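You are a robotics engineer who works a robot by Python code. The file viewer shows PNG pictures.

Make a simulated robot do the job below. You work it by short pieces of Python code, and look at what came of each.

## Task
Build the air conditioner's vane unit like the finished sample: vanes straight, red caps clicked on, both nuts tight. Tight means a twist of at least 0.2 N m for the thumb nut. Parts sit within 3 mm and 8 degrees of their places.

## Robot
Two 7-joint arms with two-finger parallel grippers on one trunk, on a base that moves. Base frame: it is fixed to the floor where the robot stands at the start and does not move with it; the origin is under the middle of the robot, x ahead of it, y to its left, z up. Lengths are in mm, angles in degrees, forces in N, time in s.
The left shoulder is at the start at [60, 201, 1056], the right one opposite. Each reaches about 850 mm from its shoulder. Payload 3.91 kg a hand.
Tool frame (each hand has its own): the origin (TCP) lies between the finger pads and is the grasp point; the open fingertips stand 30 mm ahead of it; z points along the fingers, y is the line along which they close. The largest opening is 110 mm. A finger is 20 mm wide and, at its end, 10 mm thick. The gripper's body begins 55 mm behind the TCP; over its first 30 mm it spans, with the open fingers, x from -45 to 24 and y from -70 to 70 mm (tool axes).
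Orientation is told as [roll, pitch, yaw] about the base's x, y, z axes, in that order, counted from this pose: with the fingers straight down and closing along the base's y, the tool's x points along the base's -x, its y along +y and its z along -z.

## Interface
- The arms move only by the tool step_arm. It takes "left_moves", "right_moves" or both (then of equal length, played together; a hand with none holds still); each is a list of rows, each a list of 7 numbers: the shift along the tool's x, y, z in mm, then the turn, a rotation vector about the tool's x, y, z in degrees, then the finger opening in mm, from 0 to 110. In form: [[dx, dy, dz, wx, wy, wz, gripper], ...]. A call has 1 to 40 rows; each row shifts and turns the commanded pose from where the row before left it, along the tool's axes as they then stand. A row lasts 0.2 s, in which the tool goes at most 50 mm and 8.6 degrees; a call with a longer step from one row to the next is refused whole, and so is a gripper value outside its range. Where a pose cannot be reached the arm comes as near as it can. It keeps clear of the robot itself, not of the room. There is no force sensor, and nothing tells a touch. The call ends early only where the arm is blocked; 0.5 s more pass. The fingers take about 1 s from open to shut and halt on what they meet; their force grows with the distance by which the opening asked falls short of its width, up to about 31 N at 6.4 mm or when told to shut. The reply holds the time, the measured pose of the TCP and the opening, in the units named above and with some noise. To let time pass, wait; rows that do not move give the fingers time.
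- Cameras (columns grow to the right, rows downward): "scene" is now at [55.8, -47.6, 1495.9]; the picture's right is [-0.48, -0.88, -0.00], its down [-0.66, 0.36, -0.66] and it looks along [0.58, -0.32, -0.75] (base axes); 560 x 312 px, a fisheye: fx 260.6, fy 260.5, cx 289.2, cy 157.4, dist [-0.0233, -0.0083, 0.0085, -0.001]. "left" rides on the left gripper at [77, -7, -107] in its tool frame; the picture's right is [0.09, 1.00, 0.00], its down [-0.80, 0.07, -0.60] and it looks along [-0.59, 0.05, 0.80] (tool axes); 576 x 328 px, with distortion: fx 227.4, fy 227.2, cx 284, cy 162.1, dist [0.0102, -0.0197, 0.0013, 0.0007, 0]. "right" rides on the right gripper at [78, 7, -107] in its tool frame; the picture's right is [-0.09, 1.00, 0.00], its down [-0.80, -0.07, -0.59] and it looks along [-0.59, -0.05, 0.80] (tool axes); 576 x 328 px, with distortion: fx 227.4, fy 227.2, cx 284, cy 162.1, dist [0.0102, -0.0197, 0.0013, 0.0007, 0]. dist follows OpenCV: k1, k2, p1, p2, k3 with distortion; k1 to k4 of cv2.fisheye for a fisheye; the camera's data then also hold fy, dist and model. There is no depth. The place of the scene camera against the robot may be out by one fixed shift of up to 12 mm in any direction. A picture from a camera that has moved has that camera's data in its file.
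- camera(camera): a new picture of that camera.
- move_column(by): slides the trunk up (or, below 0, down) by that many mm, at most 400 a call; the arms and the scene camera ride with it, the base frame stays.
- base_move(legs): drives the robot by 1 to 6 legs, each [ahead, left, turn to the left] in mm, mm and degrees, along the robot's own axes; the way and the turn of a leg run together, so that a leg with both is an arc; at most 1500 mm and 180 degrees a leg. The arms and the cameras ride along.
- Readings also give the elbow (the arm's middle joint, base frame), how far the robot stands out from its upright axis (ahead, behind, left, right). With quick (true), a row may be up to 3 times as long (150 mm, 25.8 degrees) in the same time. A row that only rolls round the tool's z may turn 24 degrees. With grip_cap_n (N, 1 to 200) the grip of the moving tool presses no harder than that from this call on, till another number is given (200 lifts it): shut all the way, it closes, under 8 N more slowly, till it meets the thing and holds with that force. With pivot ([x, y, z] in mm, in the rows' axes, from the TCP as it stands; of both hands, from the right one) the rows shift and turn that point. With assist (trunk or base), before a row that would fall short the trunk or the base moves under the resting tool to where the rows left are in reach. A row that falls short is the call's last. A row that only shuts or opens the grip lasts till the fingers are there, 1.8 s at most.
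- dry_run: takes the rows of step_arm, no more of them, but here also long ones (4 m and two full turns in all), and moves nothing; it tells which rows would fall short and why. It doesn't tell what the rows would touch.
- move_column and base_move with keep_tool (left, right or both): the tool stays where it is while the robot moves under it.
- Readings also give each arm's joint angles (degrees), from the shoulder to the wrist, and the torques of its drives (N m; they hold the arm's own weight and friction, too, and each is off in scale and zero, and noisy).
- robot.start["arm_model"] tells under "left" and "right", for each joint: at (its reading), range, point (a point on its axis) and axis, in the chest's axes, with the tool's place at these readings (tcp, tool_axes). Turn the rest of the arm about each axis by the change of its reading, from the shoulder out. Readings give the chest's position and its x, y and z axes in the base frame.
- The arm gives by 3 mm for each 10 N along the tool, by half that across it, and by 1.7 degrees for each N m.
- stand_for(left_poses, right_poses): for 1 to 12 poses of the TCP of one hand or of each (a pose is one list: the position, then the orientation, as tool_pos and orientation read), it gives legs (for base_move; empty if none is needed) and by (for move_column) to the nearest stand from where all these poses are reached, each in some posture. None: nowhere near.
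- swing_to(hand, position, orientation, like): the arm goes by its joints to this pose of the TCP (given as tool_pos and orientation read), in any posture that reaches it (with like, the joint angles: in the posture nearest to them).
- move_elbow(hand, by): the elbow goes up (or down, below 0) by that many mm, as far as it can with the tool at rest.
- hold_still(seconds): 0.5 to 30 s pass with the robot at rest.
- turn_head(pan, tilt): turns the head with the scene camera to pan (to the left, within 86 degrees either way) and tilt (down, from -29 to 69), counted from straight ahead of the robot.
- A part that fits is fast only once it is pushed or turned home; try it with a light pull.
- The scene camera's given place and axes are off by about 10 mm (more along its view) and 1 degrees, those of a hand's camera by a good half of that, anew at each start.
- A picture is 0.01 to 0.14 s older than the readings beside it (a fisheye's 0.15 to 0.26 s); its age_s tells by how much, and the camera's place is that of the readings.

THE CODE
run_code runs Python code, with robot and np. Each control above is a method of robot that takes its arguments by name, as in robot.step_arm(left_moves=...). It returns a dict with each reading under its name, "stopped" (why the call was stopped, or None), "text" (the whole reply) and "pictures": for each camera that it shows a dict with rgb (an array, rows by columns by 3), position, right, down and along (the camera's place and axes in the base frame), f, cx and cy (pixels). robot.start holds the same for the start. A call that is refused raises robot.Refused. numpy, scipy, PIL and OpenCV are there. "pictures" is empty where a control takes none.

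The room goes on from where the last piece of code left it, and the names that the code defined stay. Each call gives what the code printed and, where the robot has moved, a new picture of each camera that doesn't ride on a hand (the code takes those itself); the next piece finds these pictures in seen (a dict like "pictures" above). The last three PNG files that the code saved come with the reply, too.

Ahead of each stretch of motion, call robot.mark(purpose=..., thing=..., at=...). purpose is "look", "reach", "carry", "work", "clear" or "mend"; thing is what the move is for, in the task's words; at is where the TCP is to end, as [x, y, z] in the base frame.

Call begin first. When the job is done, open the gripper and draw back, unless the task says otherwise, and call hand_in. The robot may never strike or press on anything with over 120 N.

Request:
begin()

```text
The code runs in /workdir/runs/start0.
time: 0.0
left_tool_pos: [376.9, -32.9, 1131.7]
left_orientation: [0.0, 0.1, 0.0]
left_finger_gap: 109.8
left_joint angles: [-46.6, 27.5, -2.1, 84.2, -13.3, 82.9, 47.9]
left_joint torques: [-3.24, -9.36, 1.7, -6.65, -0.03, 0.17, -0.04]
left_elbow: [168.8, 197.2, 1378.5]
right_tool_pos: [281.4, -388.2, 1163.2]
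right_orientation: [0.0, 0.1, 0.0]
right_finger_gap: 110.2
right_joint angles: [52.1, -15.9, 25.6, 98.6, -11.1, 86.6, -27.0]
right_joint torques: [-0.87, -5.34, 1.2, -6.91, 0.0, 0.12, 0.0]
right_elbow: [2.7, -245.2, 1384.5]
trunk travel left (down, up): [-500.0, 90.0]
robot x, y, heading: [-5.3, 0.4, 0.2]
stands out: [429.0, 287.0, 298.0, 457.0]
chest position: [1.5, -0.8, 1055.3]
chest axes: [[1.0, 0.0, -0.001], [0.0, 1.0, 0.0008], [0.001, -0.0008, 1.0]]
head pan, tilt: [-28.9, 48.6]
at 0 s; pictures: scene
```

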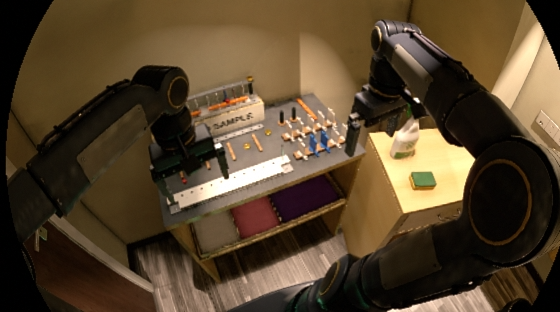

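```python
from PIL import Image
import cv2, json
print(robot.start.keys())
for k,v in robot.start.items():
    if k not in('pictures','text'): print(k, v)
def save(p,name,scale=2):
    im=Image.fromarray(p['rgb']); im=im.resize((im.width*scale,im.height*scale),Image.LANCZOS); im.save(name)
P={}
for c in ['scene','left','right']:
    r=robot.camera(camera=c); p=r['pictures'][c]; P[c]=p
    print({k:v for k,v in p.items() if k!='rgb'})
    save(p,c+'.png',3)
```

```text
dict_keys(['stopped', 'text', 'time', 'left_tool_pos', 'left_orientation', 'left_finger_gap', 'left_joint angles', 'left_joint torques', 'left_elbow', 'right_tool_pos', 'right_orientation', 'right_finger_gap', 'right_joint angles', 'right_joint torques', 'right_elbow', 'trunk travel left (down, up)', 'robot x, y, heading', 'stands out', 'chest position', 'chest axes', 'head pan, tilt', 'pictures', 'arm_model'])
stopped None
time 0.0
left_tool_pos [376.9, -32.9, 1131.7]
left_orientation [0.0, 0.1, 0.0]
left_finger_gap 109.8
left_joint angles [-46.6, 27.5, -2.1, 84.2, -13.3, 82.9, 47.9]
left_joint torques [-3.24, -9.36, 1.7, -6.65, -0.03, 0.17, -0.04]
left_elbow [168.8, 197.2, 1378.5]
right_tool_pos [281.4, -388.2, 1163.2]
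right_orientation [0.0, 0.1, 0.0]
right_finger_gap 110.2
right_joint angles [52.1, -15.9, 25.6, 98.6, -11.1, 86.6, -27.0]
right_joint torques [-0.87, -5.34, 1.2, -6.91, 0.0, 0.12, 0.0]
right_elbow [2.7, -245.2, 1384.5]
trunk travel left (down, up) [-500.0, 90.0]
robot x, y, heading [-5.3, 0.4, 0.2]
stands out [429.0, 287.0, 298.0, 457.0]
chest position [1.5, -0.8, 1055.3]
chest axes [[1.0, 0.0, -0.001], [0.0, 1.0, 0.0008], [0.001, -0.0008, 1.0]]
head pan, tilt [-28.9, 48.6]
arm_model {'left': {'at': [-46.57, 27.51, -2.11, 84.19, -13.27, 82.85, 47.91], 'range': [[-129.0, 129.0], [-84.0, 118.0], [-147.0, 147.0], [2.0, 152.0], [-164.0, 164.0], [-115.0, 115.0], [-172.0, 172.0]], 'point': [[59.1, 146.9, -151.0], [58.9, 202.2, 0.1], [91.0, 201.2, 96.3], [165.9, 198.8, 320.7], [232.3, 125.2, 308.4], [373.4, -31.0, 282.3], [373.5, -31.1, 212.3]], 'axis': [[-0.001, 0.3436, 0.9391], [0.7264, 0.6456, -0.2355], [-0.3166, 0.0102, -0.9485], [0.7034, 0.6734, -0.2275], [-0.6652, 0.7365, 0.1231], [0.7421, 0.6702, 0.0002], [-0.001, 0.0008, 1.0]], 'slides': [False, False, False, False, False, False, False], 'tcp': [373.6, -31.2, 77.3], 'tool_axes': [[-1.0, 0.0001, -0.001], [0.0001, 1.0, -0.0008], [0.001, -0.0008, -1.0]]}, 'right': {'at': [52.06, -15.88, 25.58, 98.59, -11.06, 86.64, -27.05], 'range': [[-129.0, 129.0], [-84.0, 118.0], [-147.0, 147.0], [2.0, 152.0], [-164.0, 164.0], [-115.0, 115.0], [-172.0, 172.0]], 'point': [[59.1, -145.5, -150.8], [58.9, -200.6, 0.4], [41.7, -213.4, 99.6], [1.7, -243.3, 330.8], [90.5, -288.6, 325.1], [279.1, -384.9, 312.9], [279.2, -384.9, 242.9]], 'axis': [[0.001, 0.3422, -0.9396], [0.7885, 0.5777, 0.2112], [-0.1693, -0.1263, 0.9775], [0.4559, 0.8692, 0.1913], [0.8893, -0.4537, -0.0575], [0.4545, 0.8908, -0.0002], [0.0009, -0.0007, -1.0]], 'slides': [False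, False, False, False, False, False, False], 'tcp': [279.3, -385.0, 107.9], 'tool_axes': [[-1.0, -0.0003, -0.0009], [-0.0003, 1.0, -0.0007], [0.0009, -0.0007, -1.0]]}}
{'position': array([  55.8,  -47.6, 1495.9]), 'right': array([-4.833e-01, -8.754e-01, -2.000e-04]), 'down': array([-0.6575,  0.3631, -0.6602]), 'along': array([ 0.578 , -0.319 , -0.7511]), 'f': 260.6, 'cx': 289.2, 'cy': 157.4, 'fy': 260.5, 'dist': array([-0.0233, -0.0083,  0.0085, -0.001 ]), 'model': 'fisheye', 'age_s': 0.236}
{'position': array([ 299.4,  -38.5, 1240.1]), 'right': array([-8.740e-02,  9.961e-01,  9.000e-04]), 'down': array([0.8019, 0.0699, 0.5934]), 'along': array([ 0.591 ,  0.0526, -0.8049]), 'f': 227.4, 'cx': 284.0, 'cy': 162.1, 'fy': 227.2, 'dist': array([ 0.0102, -0.0197,  0.0013,  0.0007,  0.    ]), 'model': 'radial', 'age_s': 0.03}
{'position': array([ 204.1, -380.2, 1269.3]), 'right': array([0.0881, 0.9961, 0.0012]), 'down': array([ 0.8011, -0.0716,  0.5943]), 'along': array([ 0.5921, -0.0514, -0.8042]), 'f': 227.4, 'cx': 284.0, 'cy': 162.1, 'fy': 227.2, 'dist': array([ 0.0102, -0.0197,  0.0013,  0.0007,  0.    ]), 'model': 'radial', 'age_s': 0.021}
at 0 s; pictures: scene.png, left.png, right.png
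```

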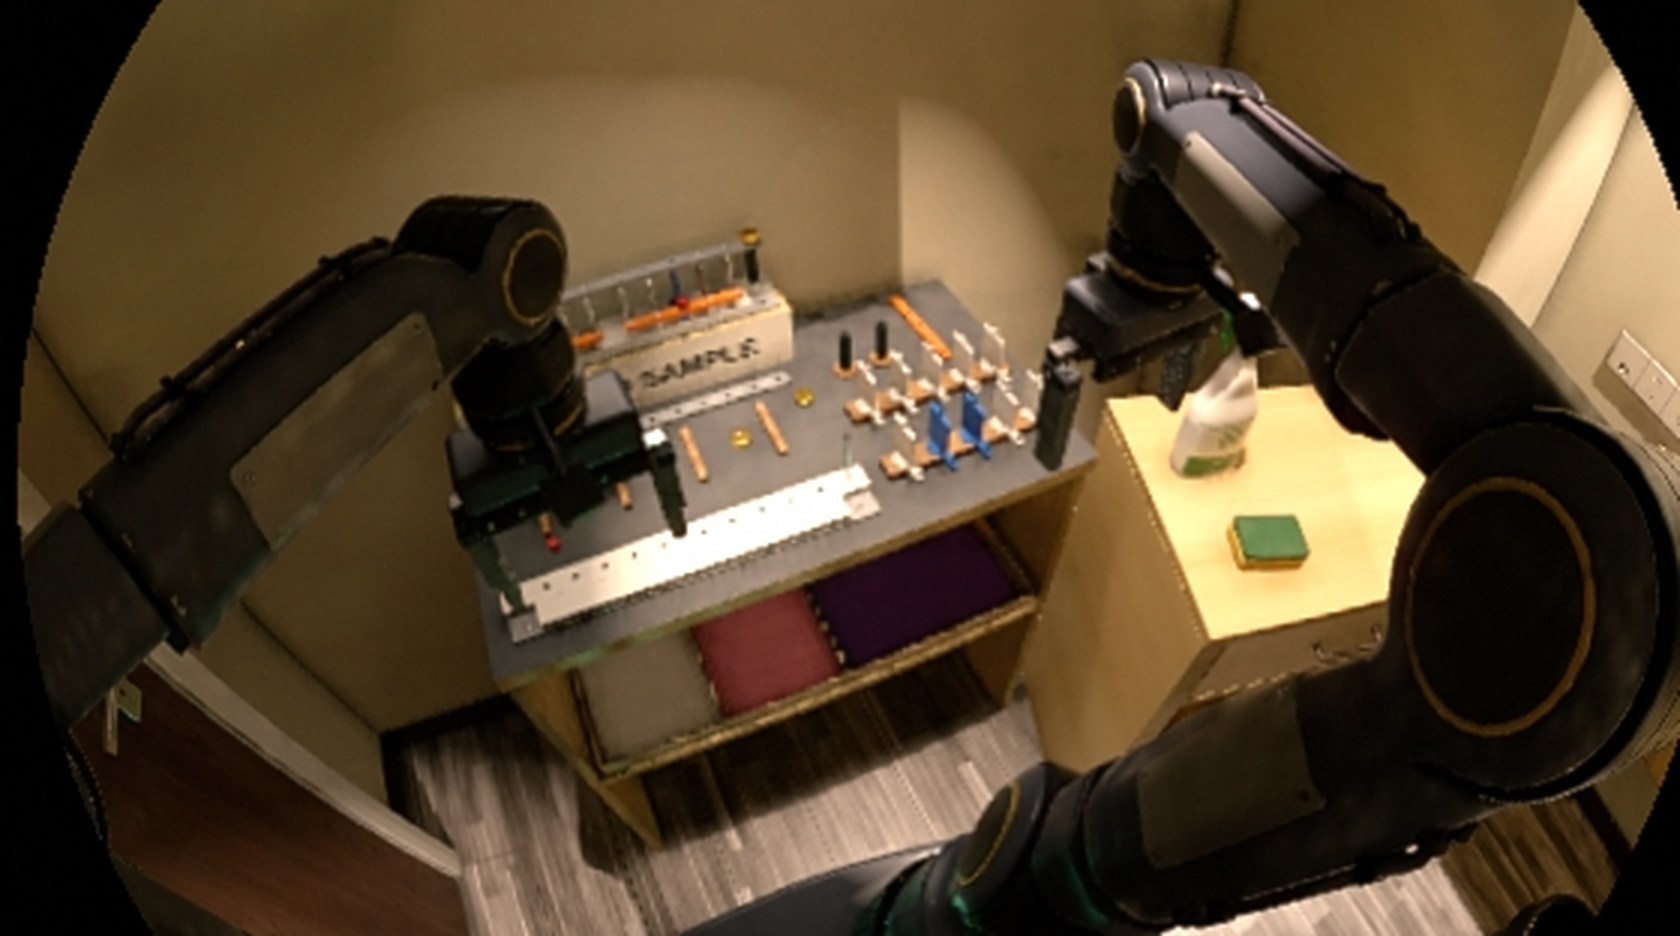

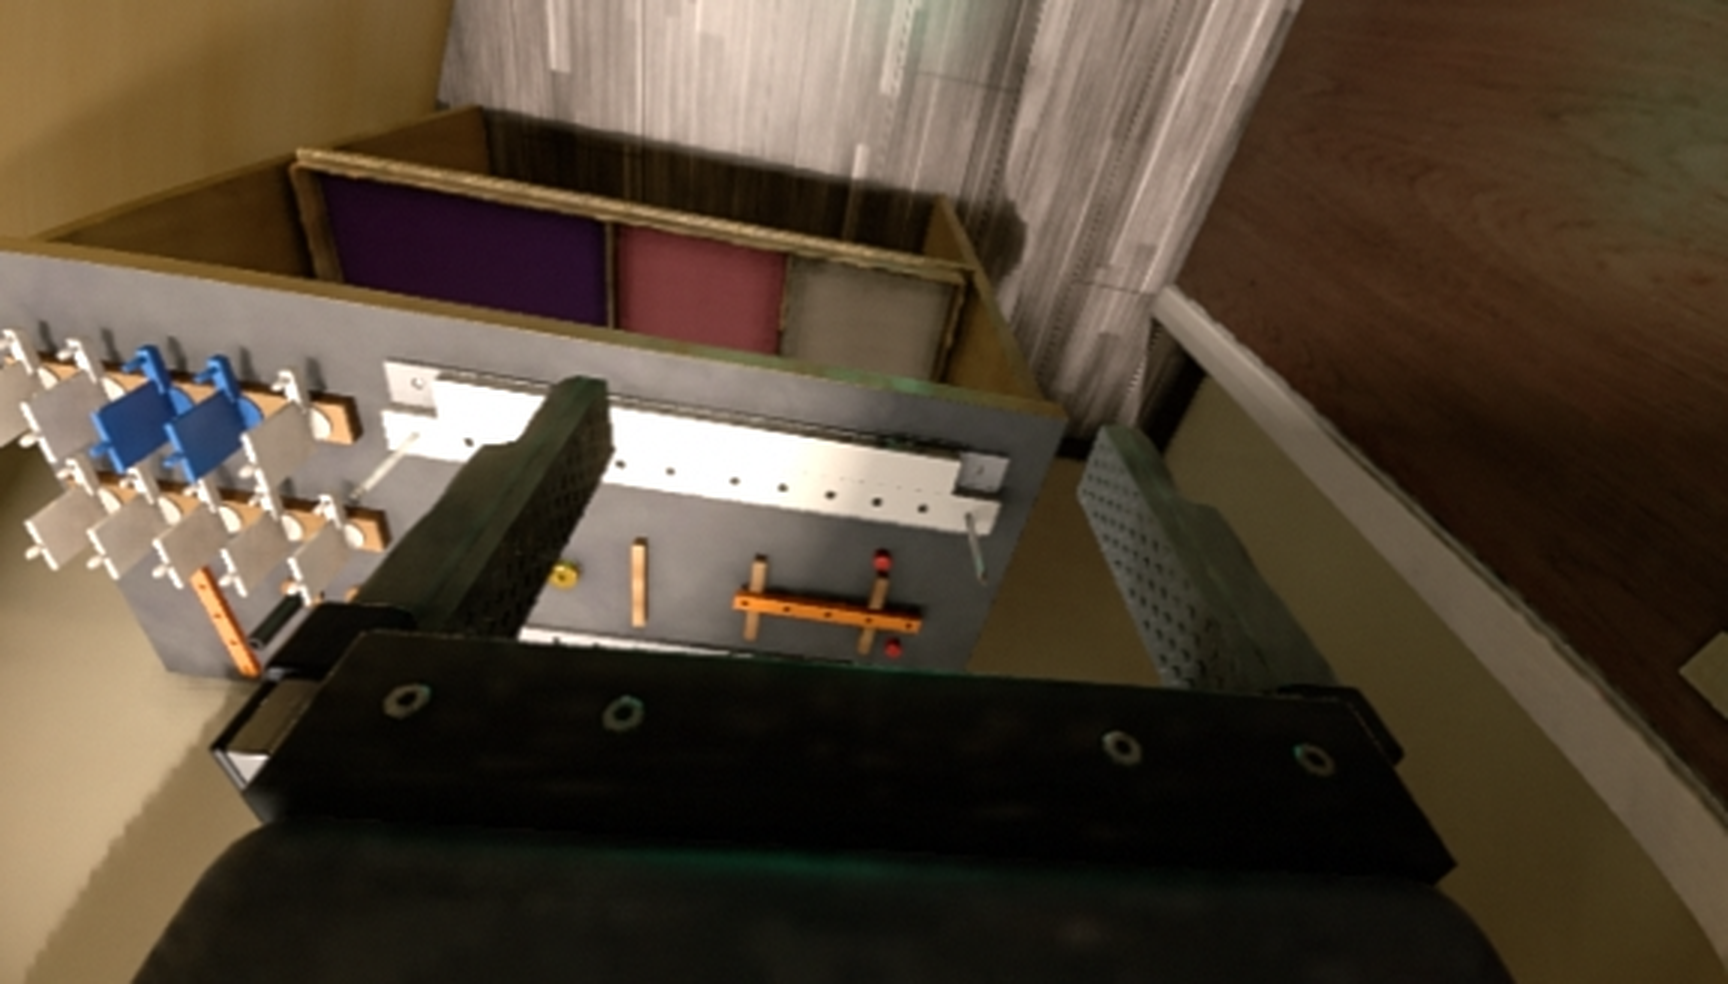

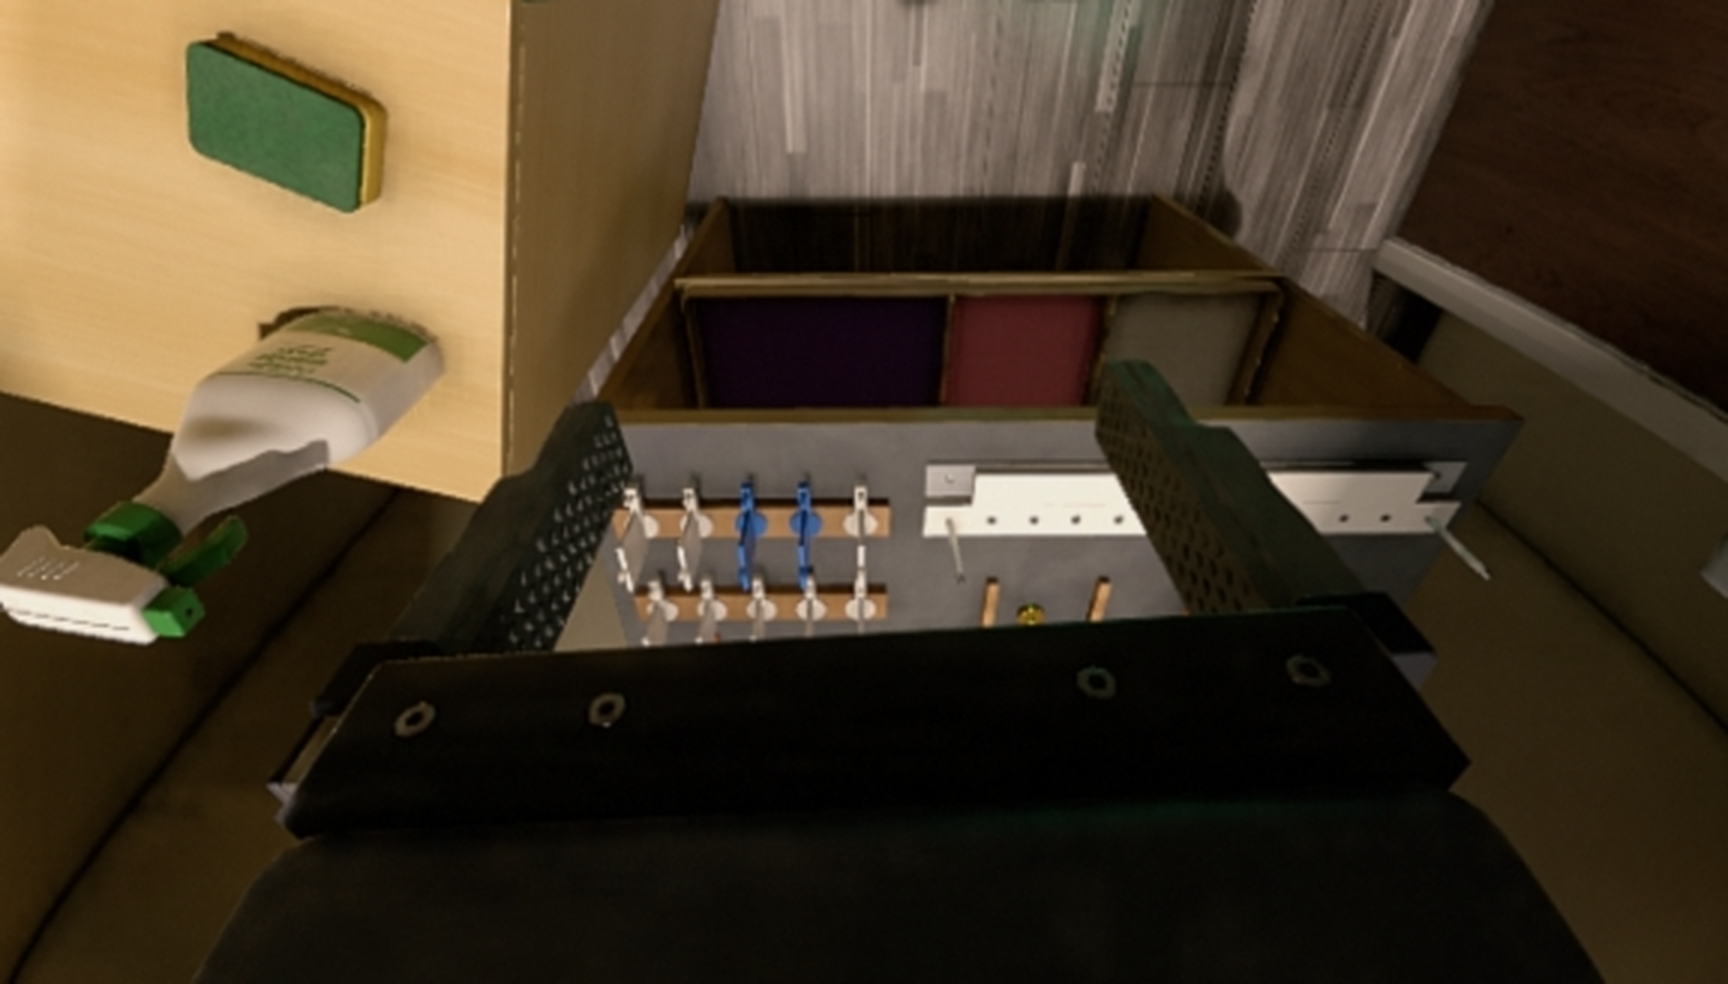

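```python
from PIL import ImageDraw
from scipy.spatial.transform import Rotation as Rot
def grab(c,n=6):
    ps=[robot.camera(camera=c)['pictures'][c] for i in range(n)]
    p=dict(ps[-1]); p['rgb']=np.mean([q['rgb'].astype(np.float32) for q in ps],0)
    for k in ['position','right','down','along']:
        p[k]=np.mean([q[k] for q in ps],0)
    p['cam']=c
    return p
def Kof(p): return np.array([[p['f'],0,p['cx']],[0,p['fy'],p['cy']],[0,0,1.]])
def Rof(p):
    M=np.array([p['right'],p['down'],p['along']]).T
    U,S,Vt=np.linalg.svd(M); return U@Vt
def ray(p,uv):
    uv=np.array(uv,float).reshape(-1,1,2)
    if p['model']=='fisheye': xy=cv2.fisheye.undistortPoints(uv,Kof(p),np.array(p['dist'],float))
    else: xy=cv2.undistortPoints(uv,Kof(p),np.array(p['dist'],float))
    d=np.c_[xy.reshape(-1,2),np.ones(len(uv))]@Rof(p).T
    d/=np.linalg.norm(d,axis=1)[:,None]
    return d[0] if len(d)==1 else d
def proj(p,X):
    X=np.array(X,float); one=X.ndim==1; X=X.reshape(-1,3)
    c=(X-p['position'])@Rof(p)
    if p['model']=='fisheye': uv=cv2.fisheye.projectPoints(c.reshape(-1,1,3),np.zeros(3),np.zeros(3),Kof(p),np.array(p['dist'],float))[0]
    else: uv=cv2.projectPoints(c.reshape(-1,1,3),np.zeros(3),np.zeros(3),Kof(p),np.array(p['dist'],float))[0]
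    uv=uv.reshape(-1,2); return uv[0] if one else uv
def onz(p,uv,z):
    d=ray(p,uv)
    if d.ndim==1: return p['position']+d*(z-p['position'][2])/d[2]
    return p['position']+d*((z-p['position'][2])/d[:,2])[:,None]
def tri(obs):
    A=np.zeros((3,3));b=np.zeros(3)
    for p,uv in obs:
        d=ray(p,uv);M=np.eye(3)-np.outer(d,d);A+=M;b+=M@p['position']
    X=np.linalg.solve(A,b)
    return X,[np.round(proj(p,X)-uv,1) for p,uv in obs]
def crop(p,box,name,s=None,gamma=1.0,grid=True,pts=None,step=None):
    x0,y0,x1,y1=[int(v) for v in box]
    if s is None: s=max(1,int(min(1500/(x1-x0),1000/(y1-y0))))
    a=np.clip(p['rgb'],0,255).astype(np.float32)
    M=np.array([[1/s,0,x0+0.5/s-0.5],[0,1/s,y0+0.5/s-0.5]])
    im=cv2.warpAffine(a,M,((x1-x0)*s,(y1-y0)*s),flags=cv2.INTER_CUBIC|cv2.WARP_INVERSE_MAP)
    im=np.clip(im,0,255); im=255*(im/255)**gamma
    im=Image.fromarray(im.astype(np.uint8)); d=ImageDraw.Draw(im)
    if grid:
        st=step or (10 if (x1-x0)<=200 else 20 if (x1-x0)<=400 else 50)
        for x in range((x0+st-1)//st*st,x1,st):
            X=(x-x0+0.5)*s; d.line([X,0,X,8],fill=(0,255,255)); d.text((X+2,8),str(x),fill=(0,255,255))
        for y in range((y0+st-1)//st*st,y1,st):
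            Y=(y-y0+0.5)*s; d.line([0,Y,8,Y],fill=(0,255,255)); d.text((10,Y-5),str(y),fill=(0,255,255))
    if pts is not None:
        for u,v in np.array(pts).reshape(-1,2):
            X=(u-x0+0.5)*s;Y=(v-y0+0.5)*s; d.ellipse([X-2,Y-2,X+2,Y+2],outline=(0,255,0))
    im.save(name); return im
S0=grab('scene',8);L0=grab('left',8);R0=grab('right',8)
crop(S0,(160,70,370,220),'a.png',s=7)
crop(L0,(0,90,200,240),'b.png',s=7)
crop(L0,(160,110,360,240),'c.png',s=7)
print(robot.camera(camera='left')['time'])
```

```text
Traceback (most recent call last):
  File "code2", line 60, in <module>
    print(robot.camera(camera='left')['time'])
          ~~~~~~~~~~~~~~~~~~~~~~~~~~~^^^^^^^^
KeyError: 'time'
at 0 s; pictures: a.png, b.png, c.png
```

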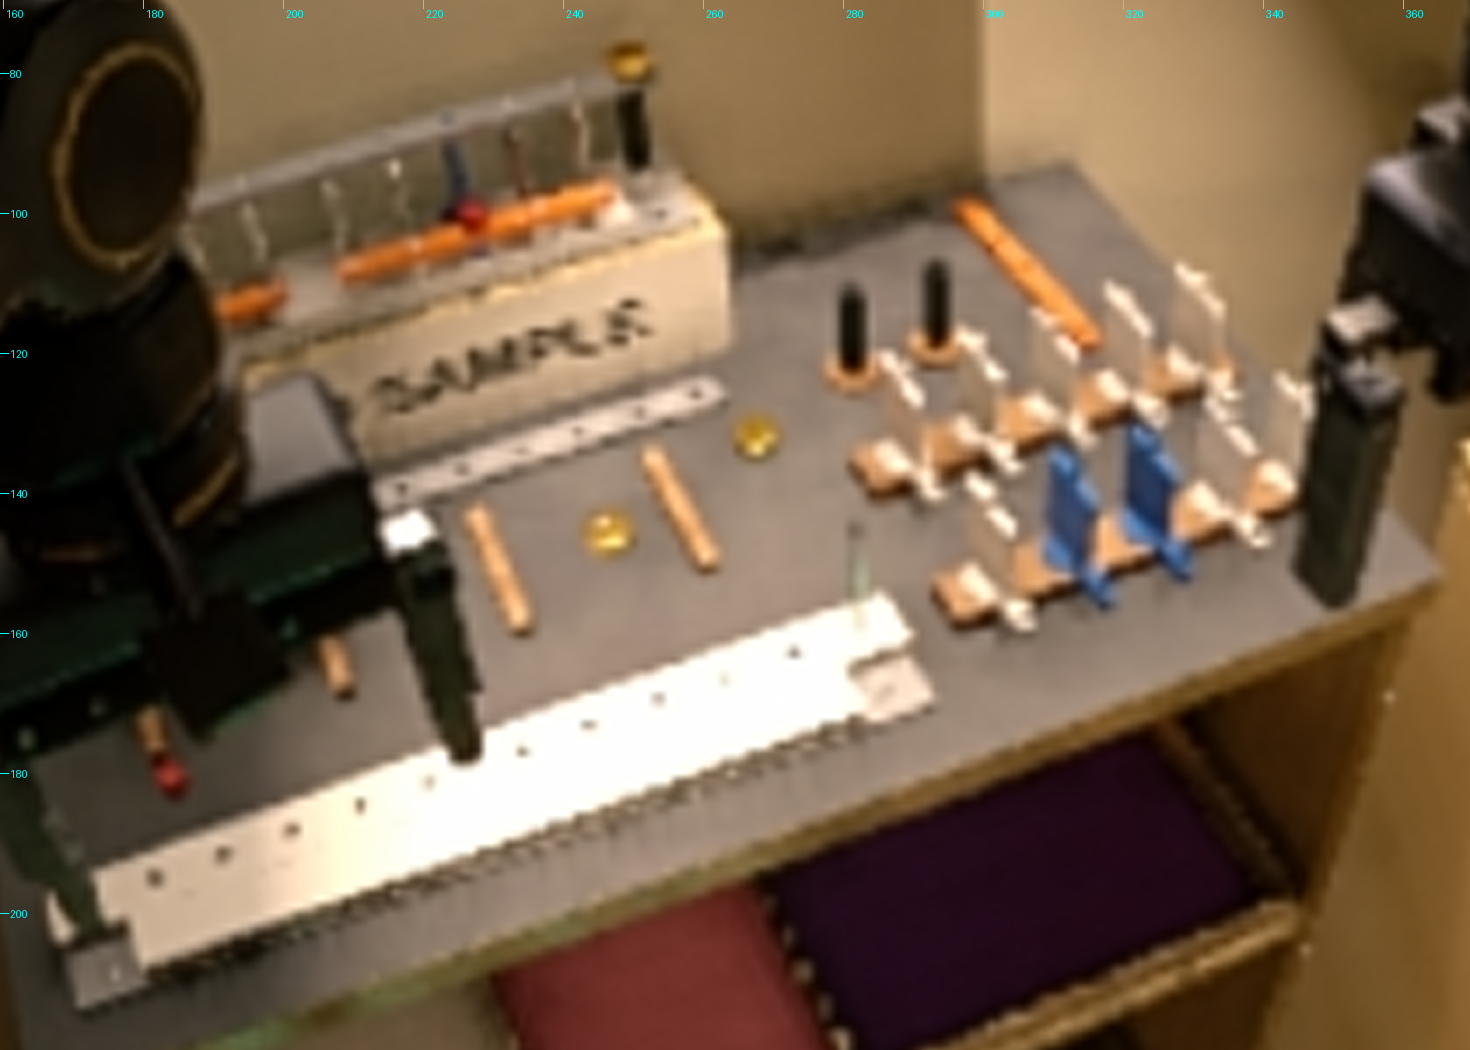

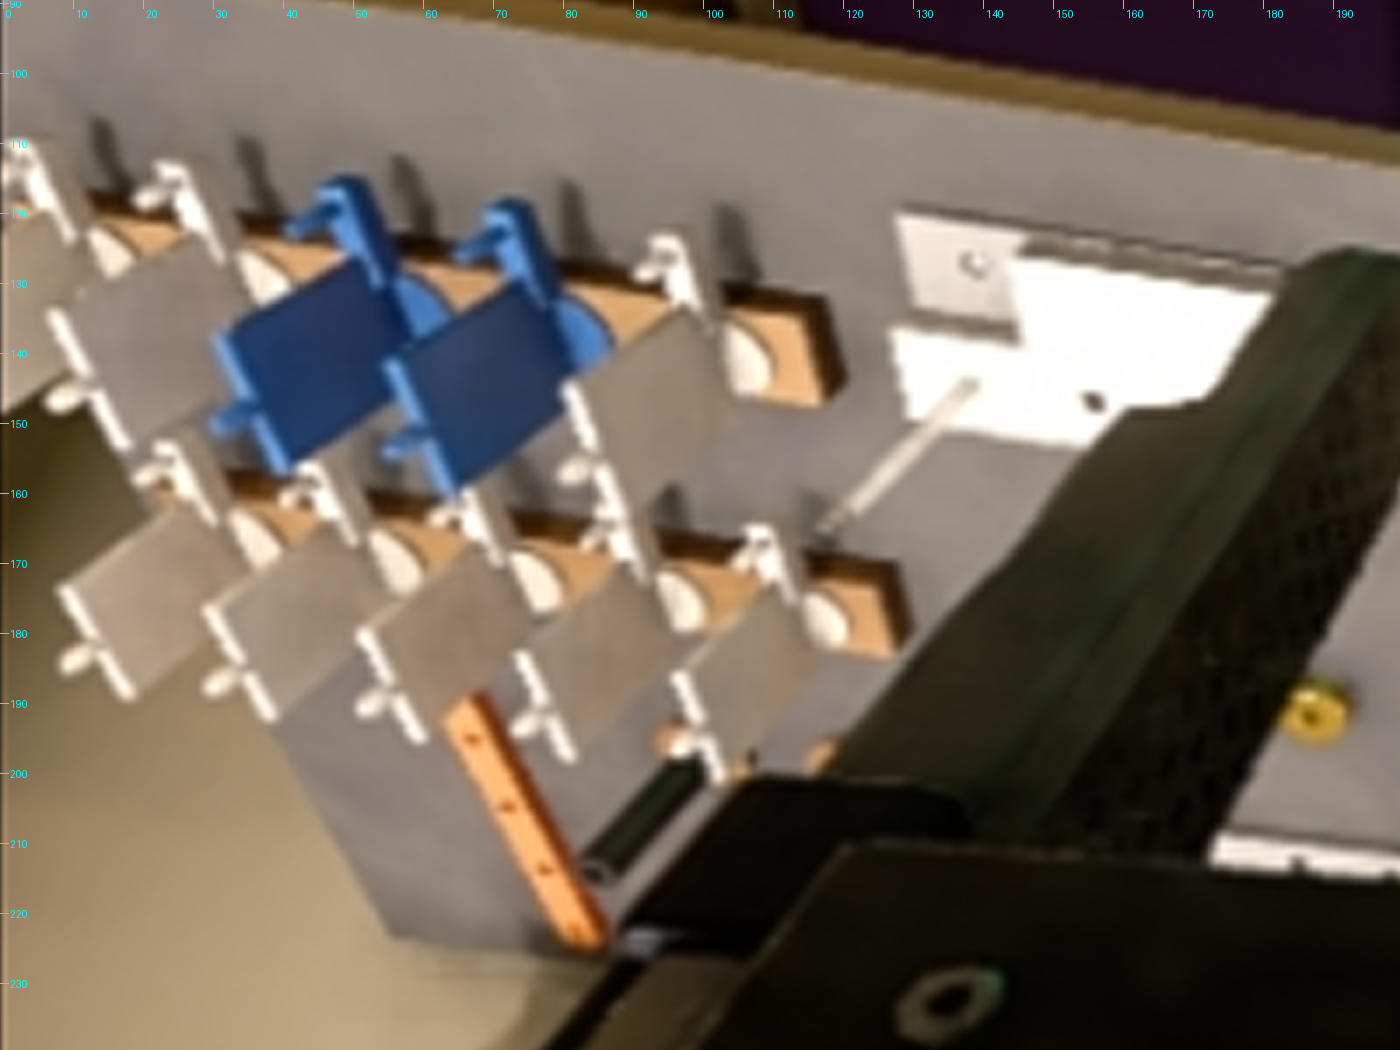

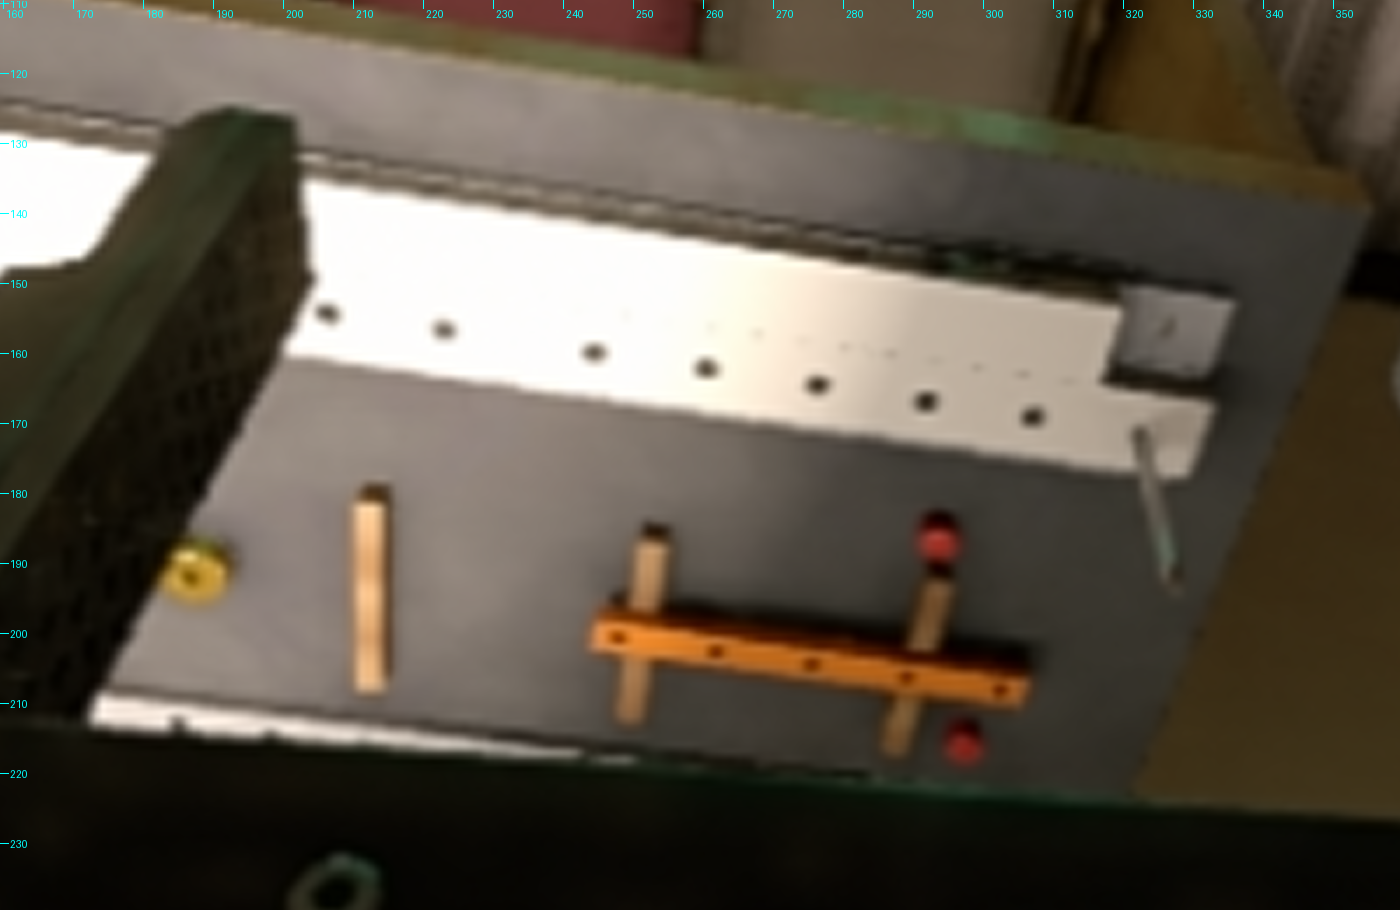

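```python
np.set_printoptions(precision=1,suppress=True,linewidth=160)
crop(R0,(190,120,360,230),'a.png',s=8)
crop(R0,(340,120,520,230),'b.png',s=8)
```

```text
at 0 s; pictures: a.png, b.png
```

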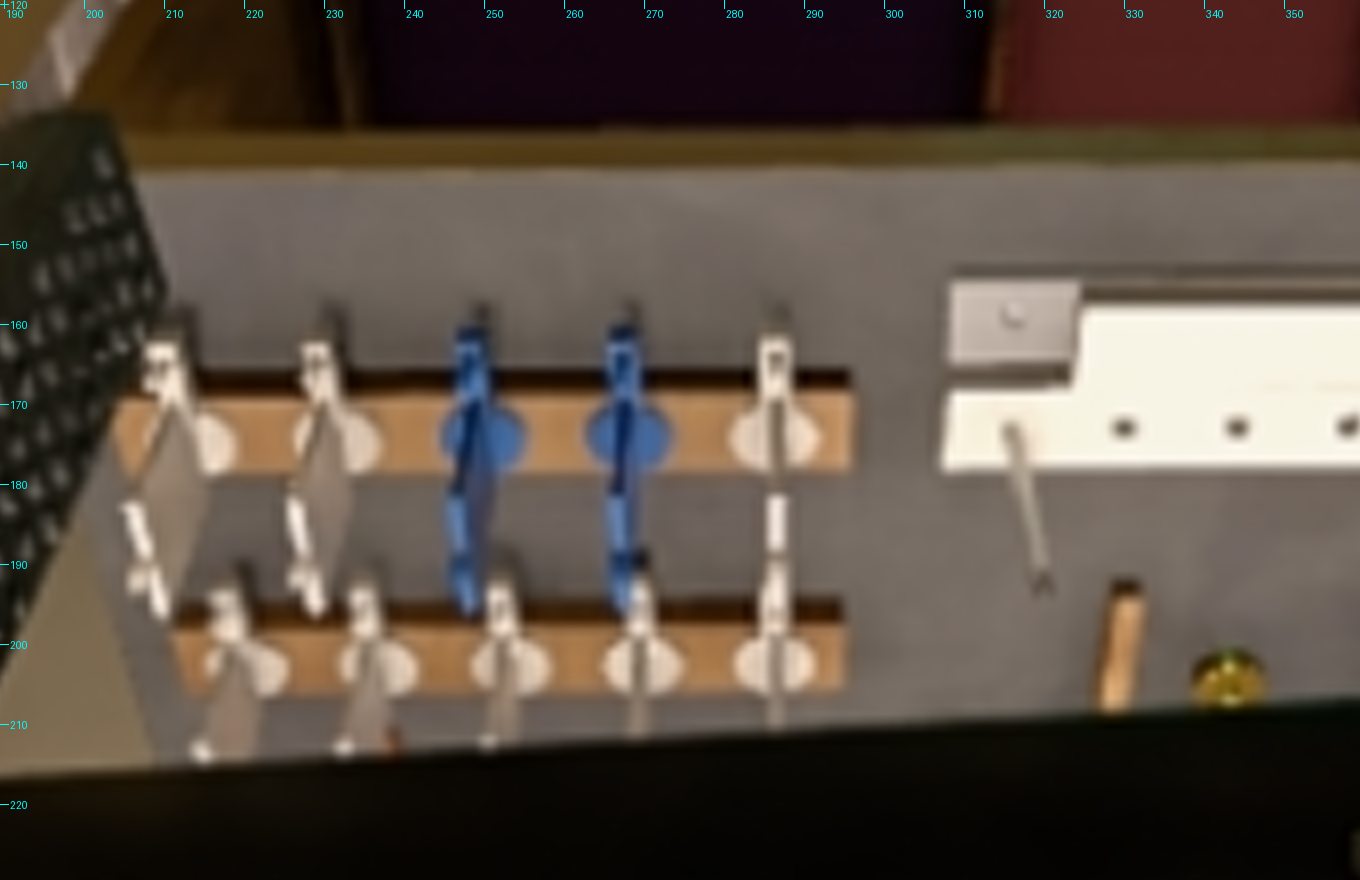

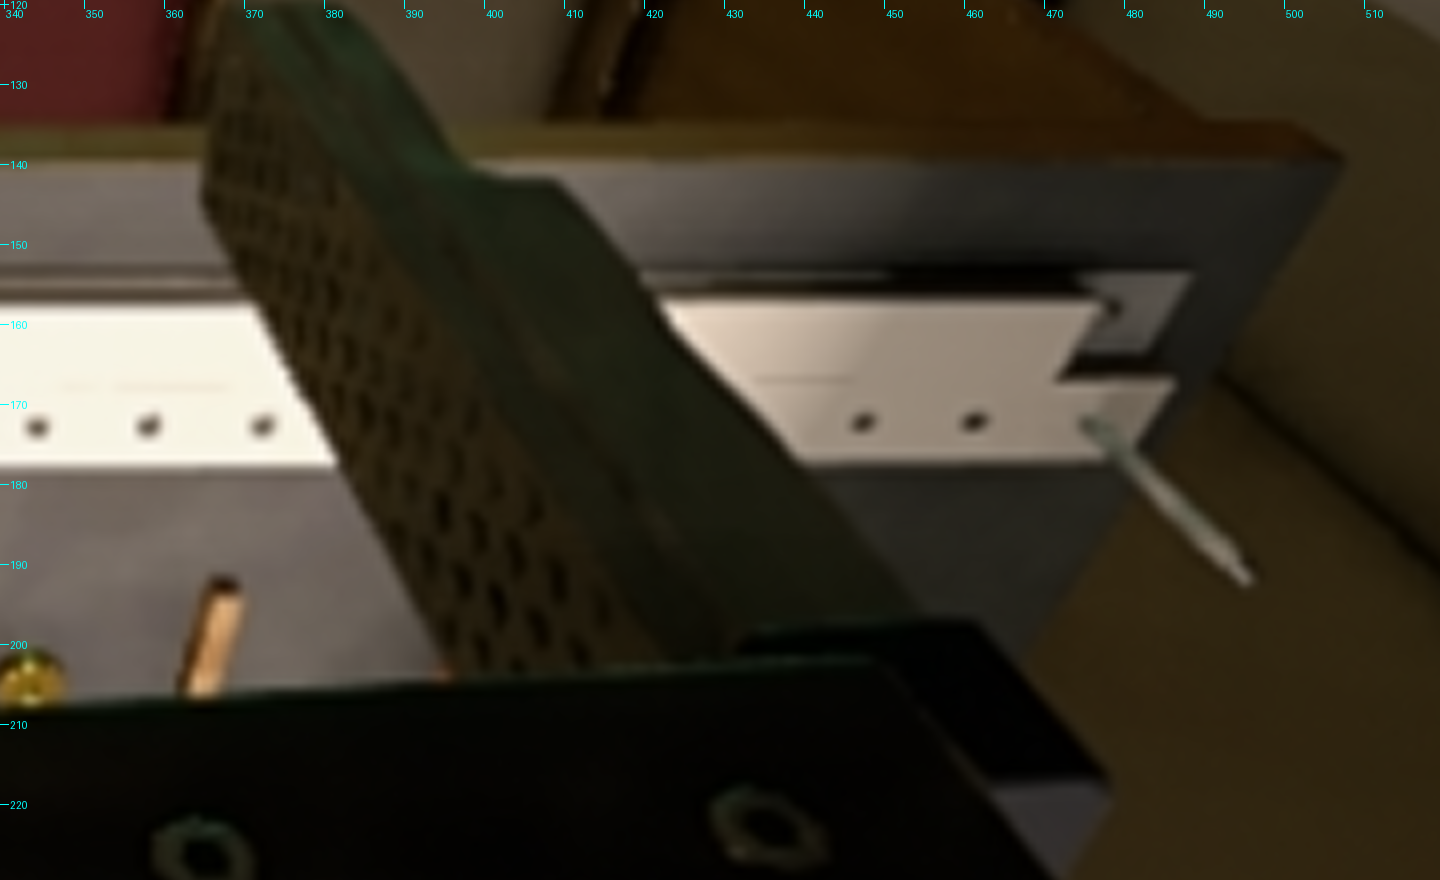

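```python
T={
'h10':[(L0,(155.5,146.5)),(R0,(329.6,172.4)),(S0,(272.5,162.3))],
'h1':[(L0,(306.6,168.6)),(R0,(460.7,171.6)),(S0,(181.3,194.5))],
'h2':[(L0,(291.3,166.4)),(R0,(446.8,171.8)),(S0,(191,191))],
'studR_top':[(L0,(116.5,165)),(R0,(319.3,191.5)),(S0,(281.3,144.5))],
'studL_top':[(L0,(327,193)),(R0,(495,191.5))],
'studR_bot':[(L0,(137.8,144)),(R0,(315.3,172.5))],
'nut1':[(L0,(187,191.5)),(R0,(342.8,204.5)),(S0,(246,145))],
'tabFL':[(L0,(355,138.5)),(R0,(507,138.5))],
'vane5top':[(L0,(80,156.5)),(R0,(286,190))],
'capA':[(L0,(293.3,186.7)),(S0,(183.5,180))],
'tabBR':[(L0,(55,222.5)),(S0,(311,92.5))],
}
for k,o in T.items(): print(k,*tri(o))
for k,o in T.items():
    if len(o)==3: print(k,*tri(o[:2]))
```

```text
h10 [ 592.8 -290.1  808.6] [array([ 4.5, -1.5]), array([1.5, 1.6]), array([ 3.1, -1.3])]
h1 [624.5  51.2 803. ] [array([ 2.5, -3.3]), array([-0.4,  1.6]), array([ 0.6, -1.7])]
h2 [621.3  14.1 803.7] [array([ 2.7, -3.1]), array([-0.3,  1.5]), array([ 0.9, -1.6])]
studR_top [ 585.6 -325.2  887.1] [array([ 6.4, -2.7]), array([2.5, 2.6]), array([ 3.9, -1.5])]
studL_top [625.3  83.4 884.9] [array([ 0.5, -3.2]), array([0.1, 2.9])]
studR_bot [ 584.9 -332.3  814.5] [array([ 0.5, -2. ]), array([-0.1,  1.7])]
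nut1 [ 730.  -245.1  798.9] [array([ 4.3, -3.1]), array([1.4, 1.7]), array([ 2.8, -2.1])]
tabFL [545.2 149.1 783.5] [array([ 0.9, -2.8]), array([-0.7,  2.6])]
vane5top [ 579.4 -408.4  878.7] [array([ 0.7, -2.3]), array([-0.1,  1.9])]
capA [779.6  39.5 699.7] [array([ 1.8, -2.6]), array([ 0.3, -2.5])]
tabBR [ 789.5 -555.5  887.7] [array([0. , 0.5]), array([0.2, 0.3])]
h10 [ 588.3 -295.4  814.2] [array([ 0.5, -2. ]), array([-0.1,  1.8])]
h1 [620.4  45.2 811.5] [array([ 0.6, -2.7]), array([-0.2,  2.5])]
h2 [616.9   8.3 812.2] [array([ 0.5, -2.6]), array([-0.2,  2.4])]
studR_top [ 581.4 -331.6  891.6] [array([ 0.9, -3.3]), array([-0.1,  2.8])]
nut1 [ 724.3 -251.1  806.9] [array([ 0.6, -2.8]), array([0.1, 2.5])]
at 0 s; pictures: none, as the robot has not moved
```

```python
r=robot.camera(camera='left'); print(r.keys(), r['text'])
np.set_printoptions(precision=4)
for i in range(5):
    p=robot.camera(camera='right')['pictures']['right']; print(p['position'],p['along'],p['right'])
np.set_printoptions(precision=1)
crop(S0,(120,180,480,312),'a.png',s=4,gamma=0.6)
print('cab corners',tri([(S0,(369.5,133)),(R0,(167,166))]), tri([(S0,(403,212.5)),(R0,(171,0))]))
for uv in [(369.5,133),(403,212.5),(462,200)]: print(onz(S0,uv,900))
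for uv in [(230,311),(270,296),(315,282)]: print([onz(S0,uv,z) for z in (100,300,500)])
for uv in [(365,151),(165,227),(311,92.5)]: print('table',onz(S0,uv,795))
```

```text
dict_keys(['stopped', 'text', 'taken', 'pictures']) taken
[ 204.1 -380.2 1269.3] [ 0.5921 -0.0514 -0.8042] [0.0881 0.9961 0.0012]
[ 204.1 -380.2 1269.3] [ 0.5921 -0.0514 -0.8042] [0.0881 0.9961 0.0012]
[ 204.1 -380.2 1269.3] [ 0.5921 -0.0514 -0.8042] [0.0881 0.9961 0.0012]
[ 204.1 -380.2 1269.3] [ 0.5921 -0.0514 -0.8042] [0.0881 0.9961 0.0012]
[ 204.1 -380.2 1269.3] [ 0.5921 -0.0514 -0.8042] [0.0881 0.9961 0.0012]
cab corners (array([ 637.9, -812.4,  664.6]), [array([0.5, 1.2]), array([0.2, 1.8])]) (array([ 201.3, -568.6,  786. ]), [array([3. , 0.5]), array([5.6, 5.1])])
[ 478.5 -598.1  900. ]
[ 184.3 -478.2  900. ]
[  95.9 -689.7  900. ]
[array([346.5, 144.3, 100. ]), array([304.9, 116.8, 300. ]), array([263.2,  89.3, 500. ])]
[array([332.2, -85. , 100. ]), array([292.6, -79.7, 300. ]), array([253. , -74.3, 500. ])]
[array([ 286.1, -332.1,  100. ]), array([ 253.1, -291.4,  300. ]), array([ 220.1, -250.6,  500. ])]
table [ 484.9 -611.5  795. ]
table [528.  143.5 795. ]
table [ 903.6 -633.5  795. ]
at 0 s; pictures: a.png
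```

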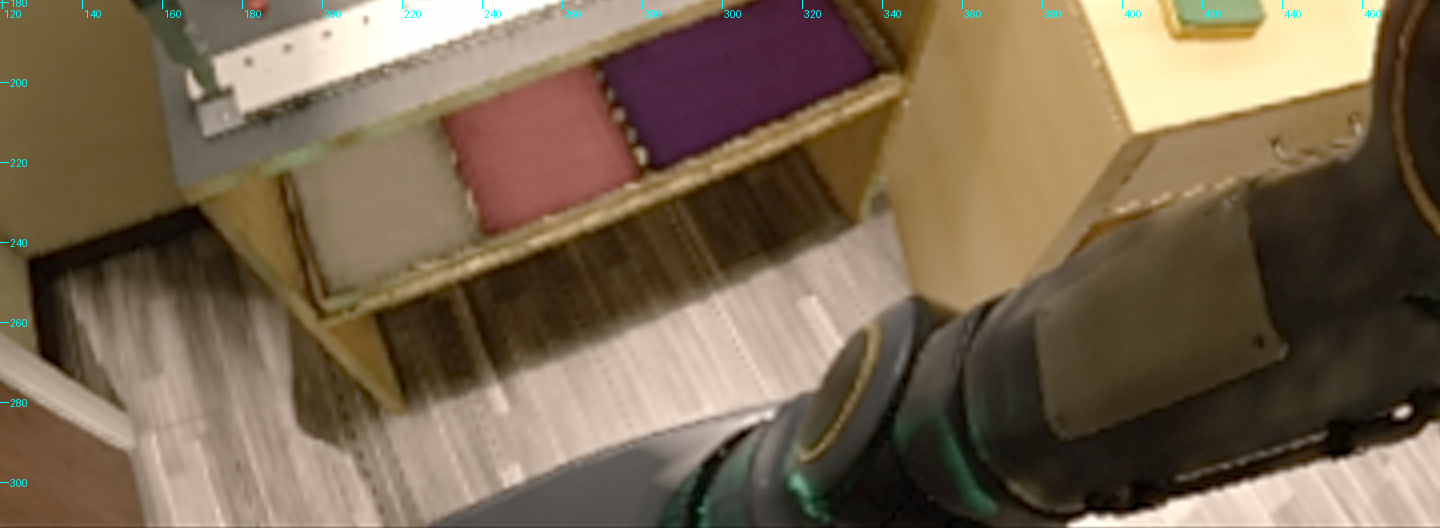

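```python
for uv in [(341,226),(347,250),(219,281.5),(334,234)]: print('floor',onz(S0,uv,0))
for z in (780,820,860):
    print(z,onz(R0,(167,166),z),onz(R0,(171,0),z),onz(S0,(369.5,133),z),onz(S0,(403,212.5),z))
print('R floor',onz(R0,(228,72),0),onz(R0,(239,0),0),onz(R0,(240,66),0),onz(R0,(385,66),0))
z=805
for n,uv in dict(bar2a=(66,190),bar2b=(83,223),sp=(97,197),bar1a=(247.5,200),bar1b=(302,207.7),capA=(293.3,186.7),capB=(297,215.5),rail=(185,212.5),nut=(187,191.5),v1=(102,140),v6=(116,177),v10=(34,166)).items(): print(n,onz(L0,uv,z+5))
def O(y): return [0,0,y]
print(robot.stand_for(right_poses=[[600,45,860,0,0,-5],[560,-590,860,0,0,-5],[660,-590,860,0,0,-5],[780,-560,835,0,0,-5],[790,-160,835,0,0,85]]))
```

```text
floor [ 533.7 -690.5    0. ]
floor [ 375.1 -627.7    0. ]
floor [560.  142.7   0. ]
floor [ 509.9 -619.5    0. ]
780 [ 549. -728.  780.] [ 193.  -578.2  780. ] [ 563.6 -708.9  780. ] [ 210.1 -564.9  780. ]
820 [ 520.8 -699.5  820. ] [ 193.9 -562.   820. ] [ 535.3 -672.   820. ] [ 201.5 -536.   820. ]
860 [ 492.6 -671.1  860. ] [ 194.8 -545.8  860. ] [ 506.9 -635.   860. ] [ 192.9 -507.1  860. ]
R floor [ 512.1 -707.7    0. ] [ 205.2 -584.7    0. ] [ 487.7 -637.4    0. ] [555.5 126.    0. ]
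bar2a [ 753.6 -568.6  810. ]
bar2b [ 887.9 -581.2  810. ]
sp [ 772.4 -495.3  810. ]
bar1a [749.3 -96.7 810. ]
bar1b [766.4  52.6 810. ]
capA [690.9  20.1 810. ]
capB [799.7  42.8 810. ]
rail [ 814.  -271.6  810. ]
nut [ 731.3 -252.8  810. ]
v1 [ 589.3 -414.1  810. ]
v6 [ 696.3 -419.9  810. ]
v10 [ 678.4 -613.4  810. ]
{'stopped': None, 'text': 'legs: [[225.0, -150.0, 0.0], [0.0, 0.0, 15.0]]\nby: -100.0', 'legs': [[225.0, -150.0, 0.0], [0.0, 0.0, 15.0]], 'by': -100.0, 'pictures': {}}
at 0 s; pictures: scene
```

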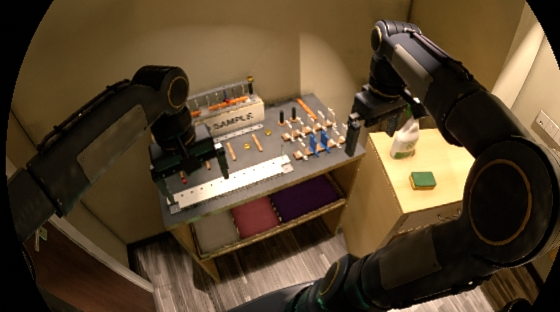

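```python
ST={}
def upd(r):
    for k,v in r.items():
        if k not in('pictures','text'): ST[k]=v
    return r
upd(robot.start)
robot.mark(purpose='reach',thing='vane unit parts on the table',at=[547,-253,1131])
r=upd(robot.base_move(legs=[[175,-180,-5.4]])); print(r['text'])
robot.mark(purpose='look',thing='vane unit parts and sample',at=list(ST['left_tool_pos']))
r=upd(robot.turn_head(pan=0,tilt=52)); print(r['text'])
S1=grab('scene',6);L1=grab('left',6);R1=grab('right',6)
crop(S1,(0,0,560,312),'a.png',s=3);crop(L1,(0,0,576,328),'b.png',s=3);crop(R1,(0,0,576,328),'c.png',s=3)
```

```text
time: 2.2
left_tool_pos: [540.3, -257.0, 1131.5]
left_orientation: [0.1, 0.2, -5.6]
left_finger_gap: 109.8
left_joint angles: [-46.5, 27.6, -2.1, 84.0, -13.2, 83.0, 47.9]
left_joint torques: [-2.99, -9.4, 1.75, -6.81, -0.04, 0.18, -0.04]
left_elbow: [354.4, -7.2, 1376.0]
right_tool_pos: [412.4, -600.0, 1160.7]
right_orientation: [0.1, 0.2, -5.4]
right_finger_gap: 110.2
right_joint angles: [52.1, -15.8, 25.6, 98.5, -11.1, 86.7, -27.0]
right_joint torques: [-0.73, -5.23, 1.32, -7.15, -0.01, 0.17, 0.01]
right_elbow: [147.1, -430.6, 1385.5]
trunk travel left (down, up): [-500.0, 90.0]
robot x, y, heading: [167.6, -188.6, -5.2]
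stands out: [430.0, 287.0, 298.0, 457.0]
chest position: [170.1, -188.9, 1056.4]
chest axes: [[0.9954, -0.0962, -0.0013], [0.0962, 0.9954, 0.001], [0.0012, -0.0011, 1.0]]
head pan, tilt: [-28.9, 48.6]
time: 3.5
left_tool_pos: [540.2, -256.5, 1131.7]
left_orientation: [0.1, 0.1, -5.6]
left_finger_gap: 109.8
left_joint angles: [-46.5, 27.6, -2.1, 84.1, -13.2, 83.0, 47.9]
left_joint torques: [-3.18, -9.31, 1.75, -6.66, -0.04, 0.14, -0.02]
left_elbow: [356.5, -11.0, 1378.0]
right_tool_pos: [411.4, -599.3, 1161.6]
right_orientation: [0.1, 0.1, -5.4]
right_finger_gap: 110.2
right_joint angles: [52.1, -15.8, 25.6, 98.5, -11.1, 86.7, -27.0]
right_joint torques: [-0.75, -5.15, 1.15, -7.02, 0.0, 0.12, -0.01]
right_elbow: [150.1, -430.2, 1384.8]
trunk travel left (down, up): [-500.0, 90.0]
robot x, y, heading: [167.5, -188.5, -5.2]
stands out: [429.0, 287.0, 298.0, 457.0]
chest position: [169.8, -188.5, 1056.4]
chest axes: [[0.9954, -0.0961, -0.001], [0.0961, 0.9954, 0.0007], [0.001, -0.0008, 1.0]]
head pan, tilt: [-0.1, 52.1]
at 4 s; pictures: scene, a.png, b.png, c.png
```

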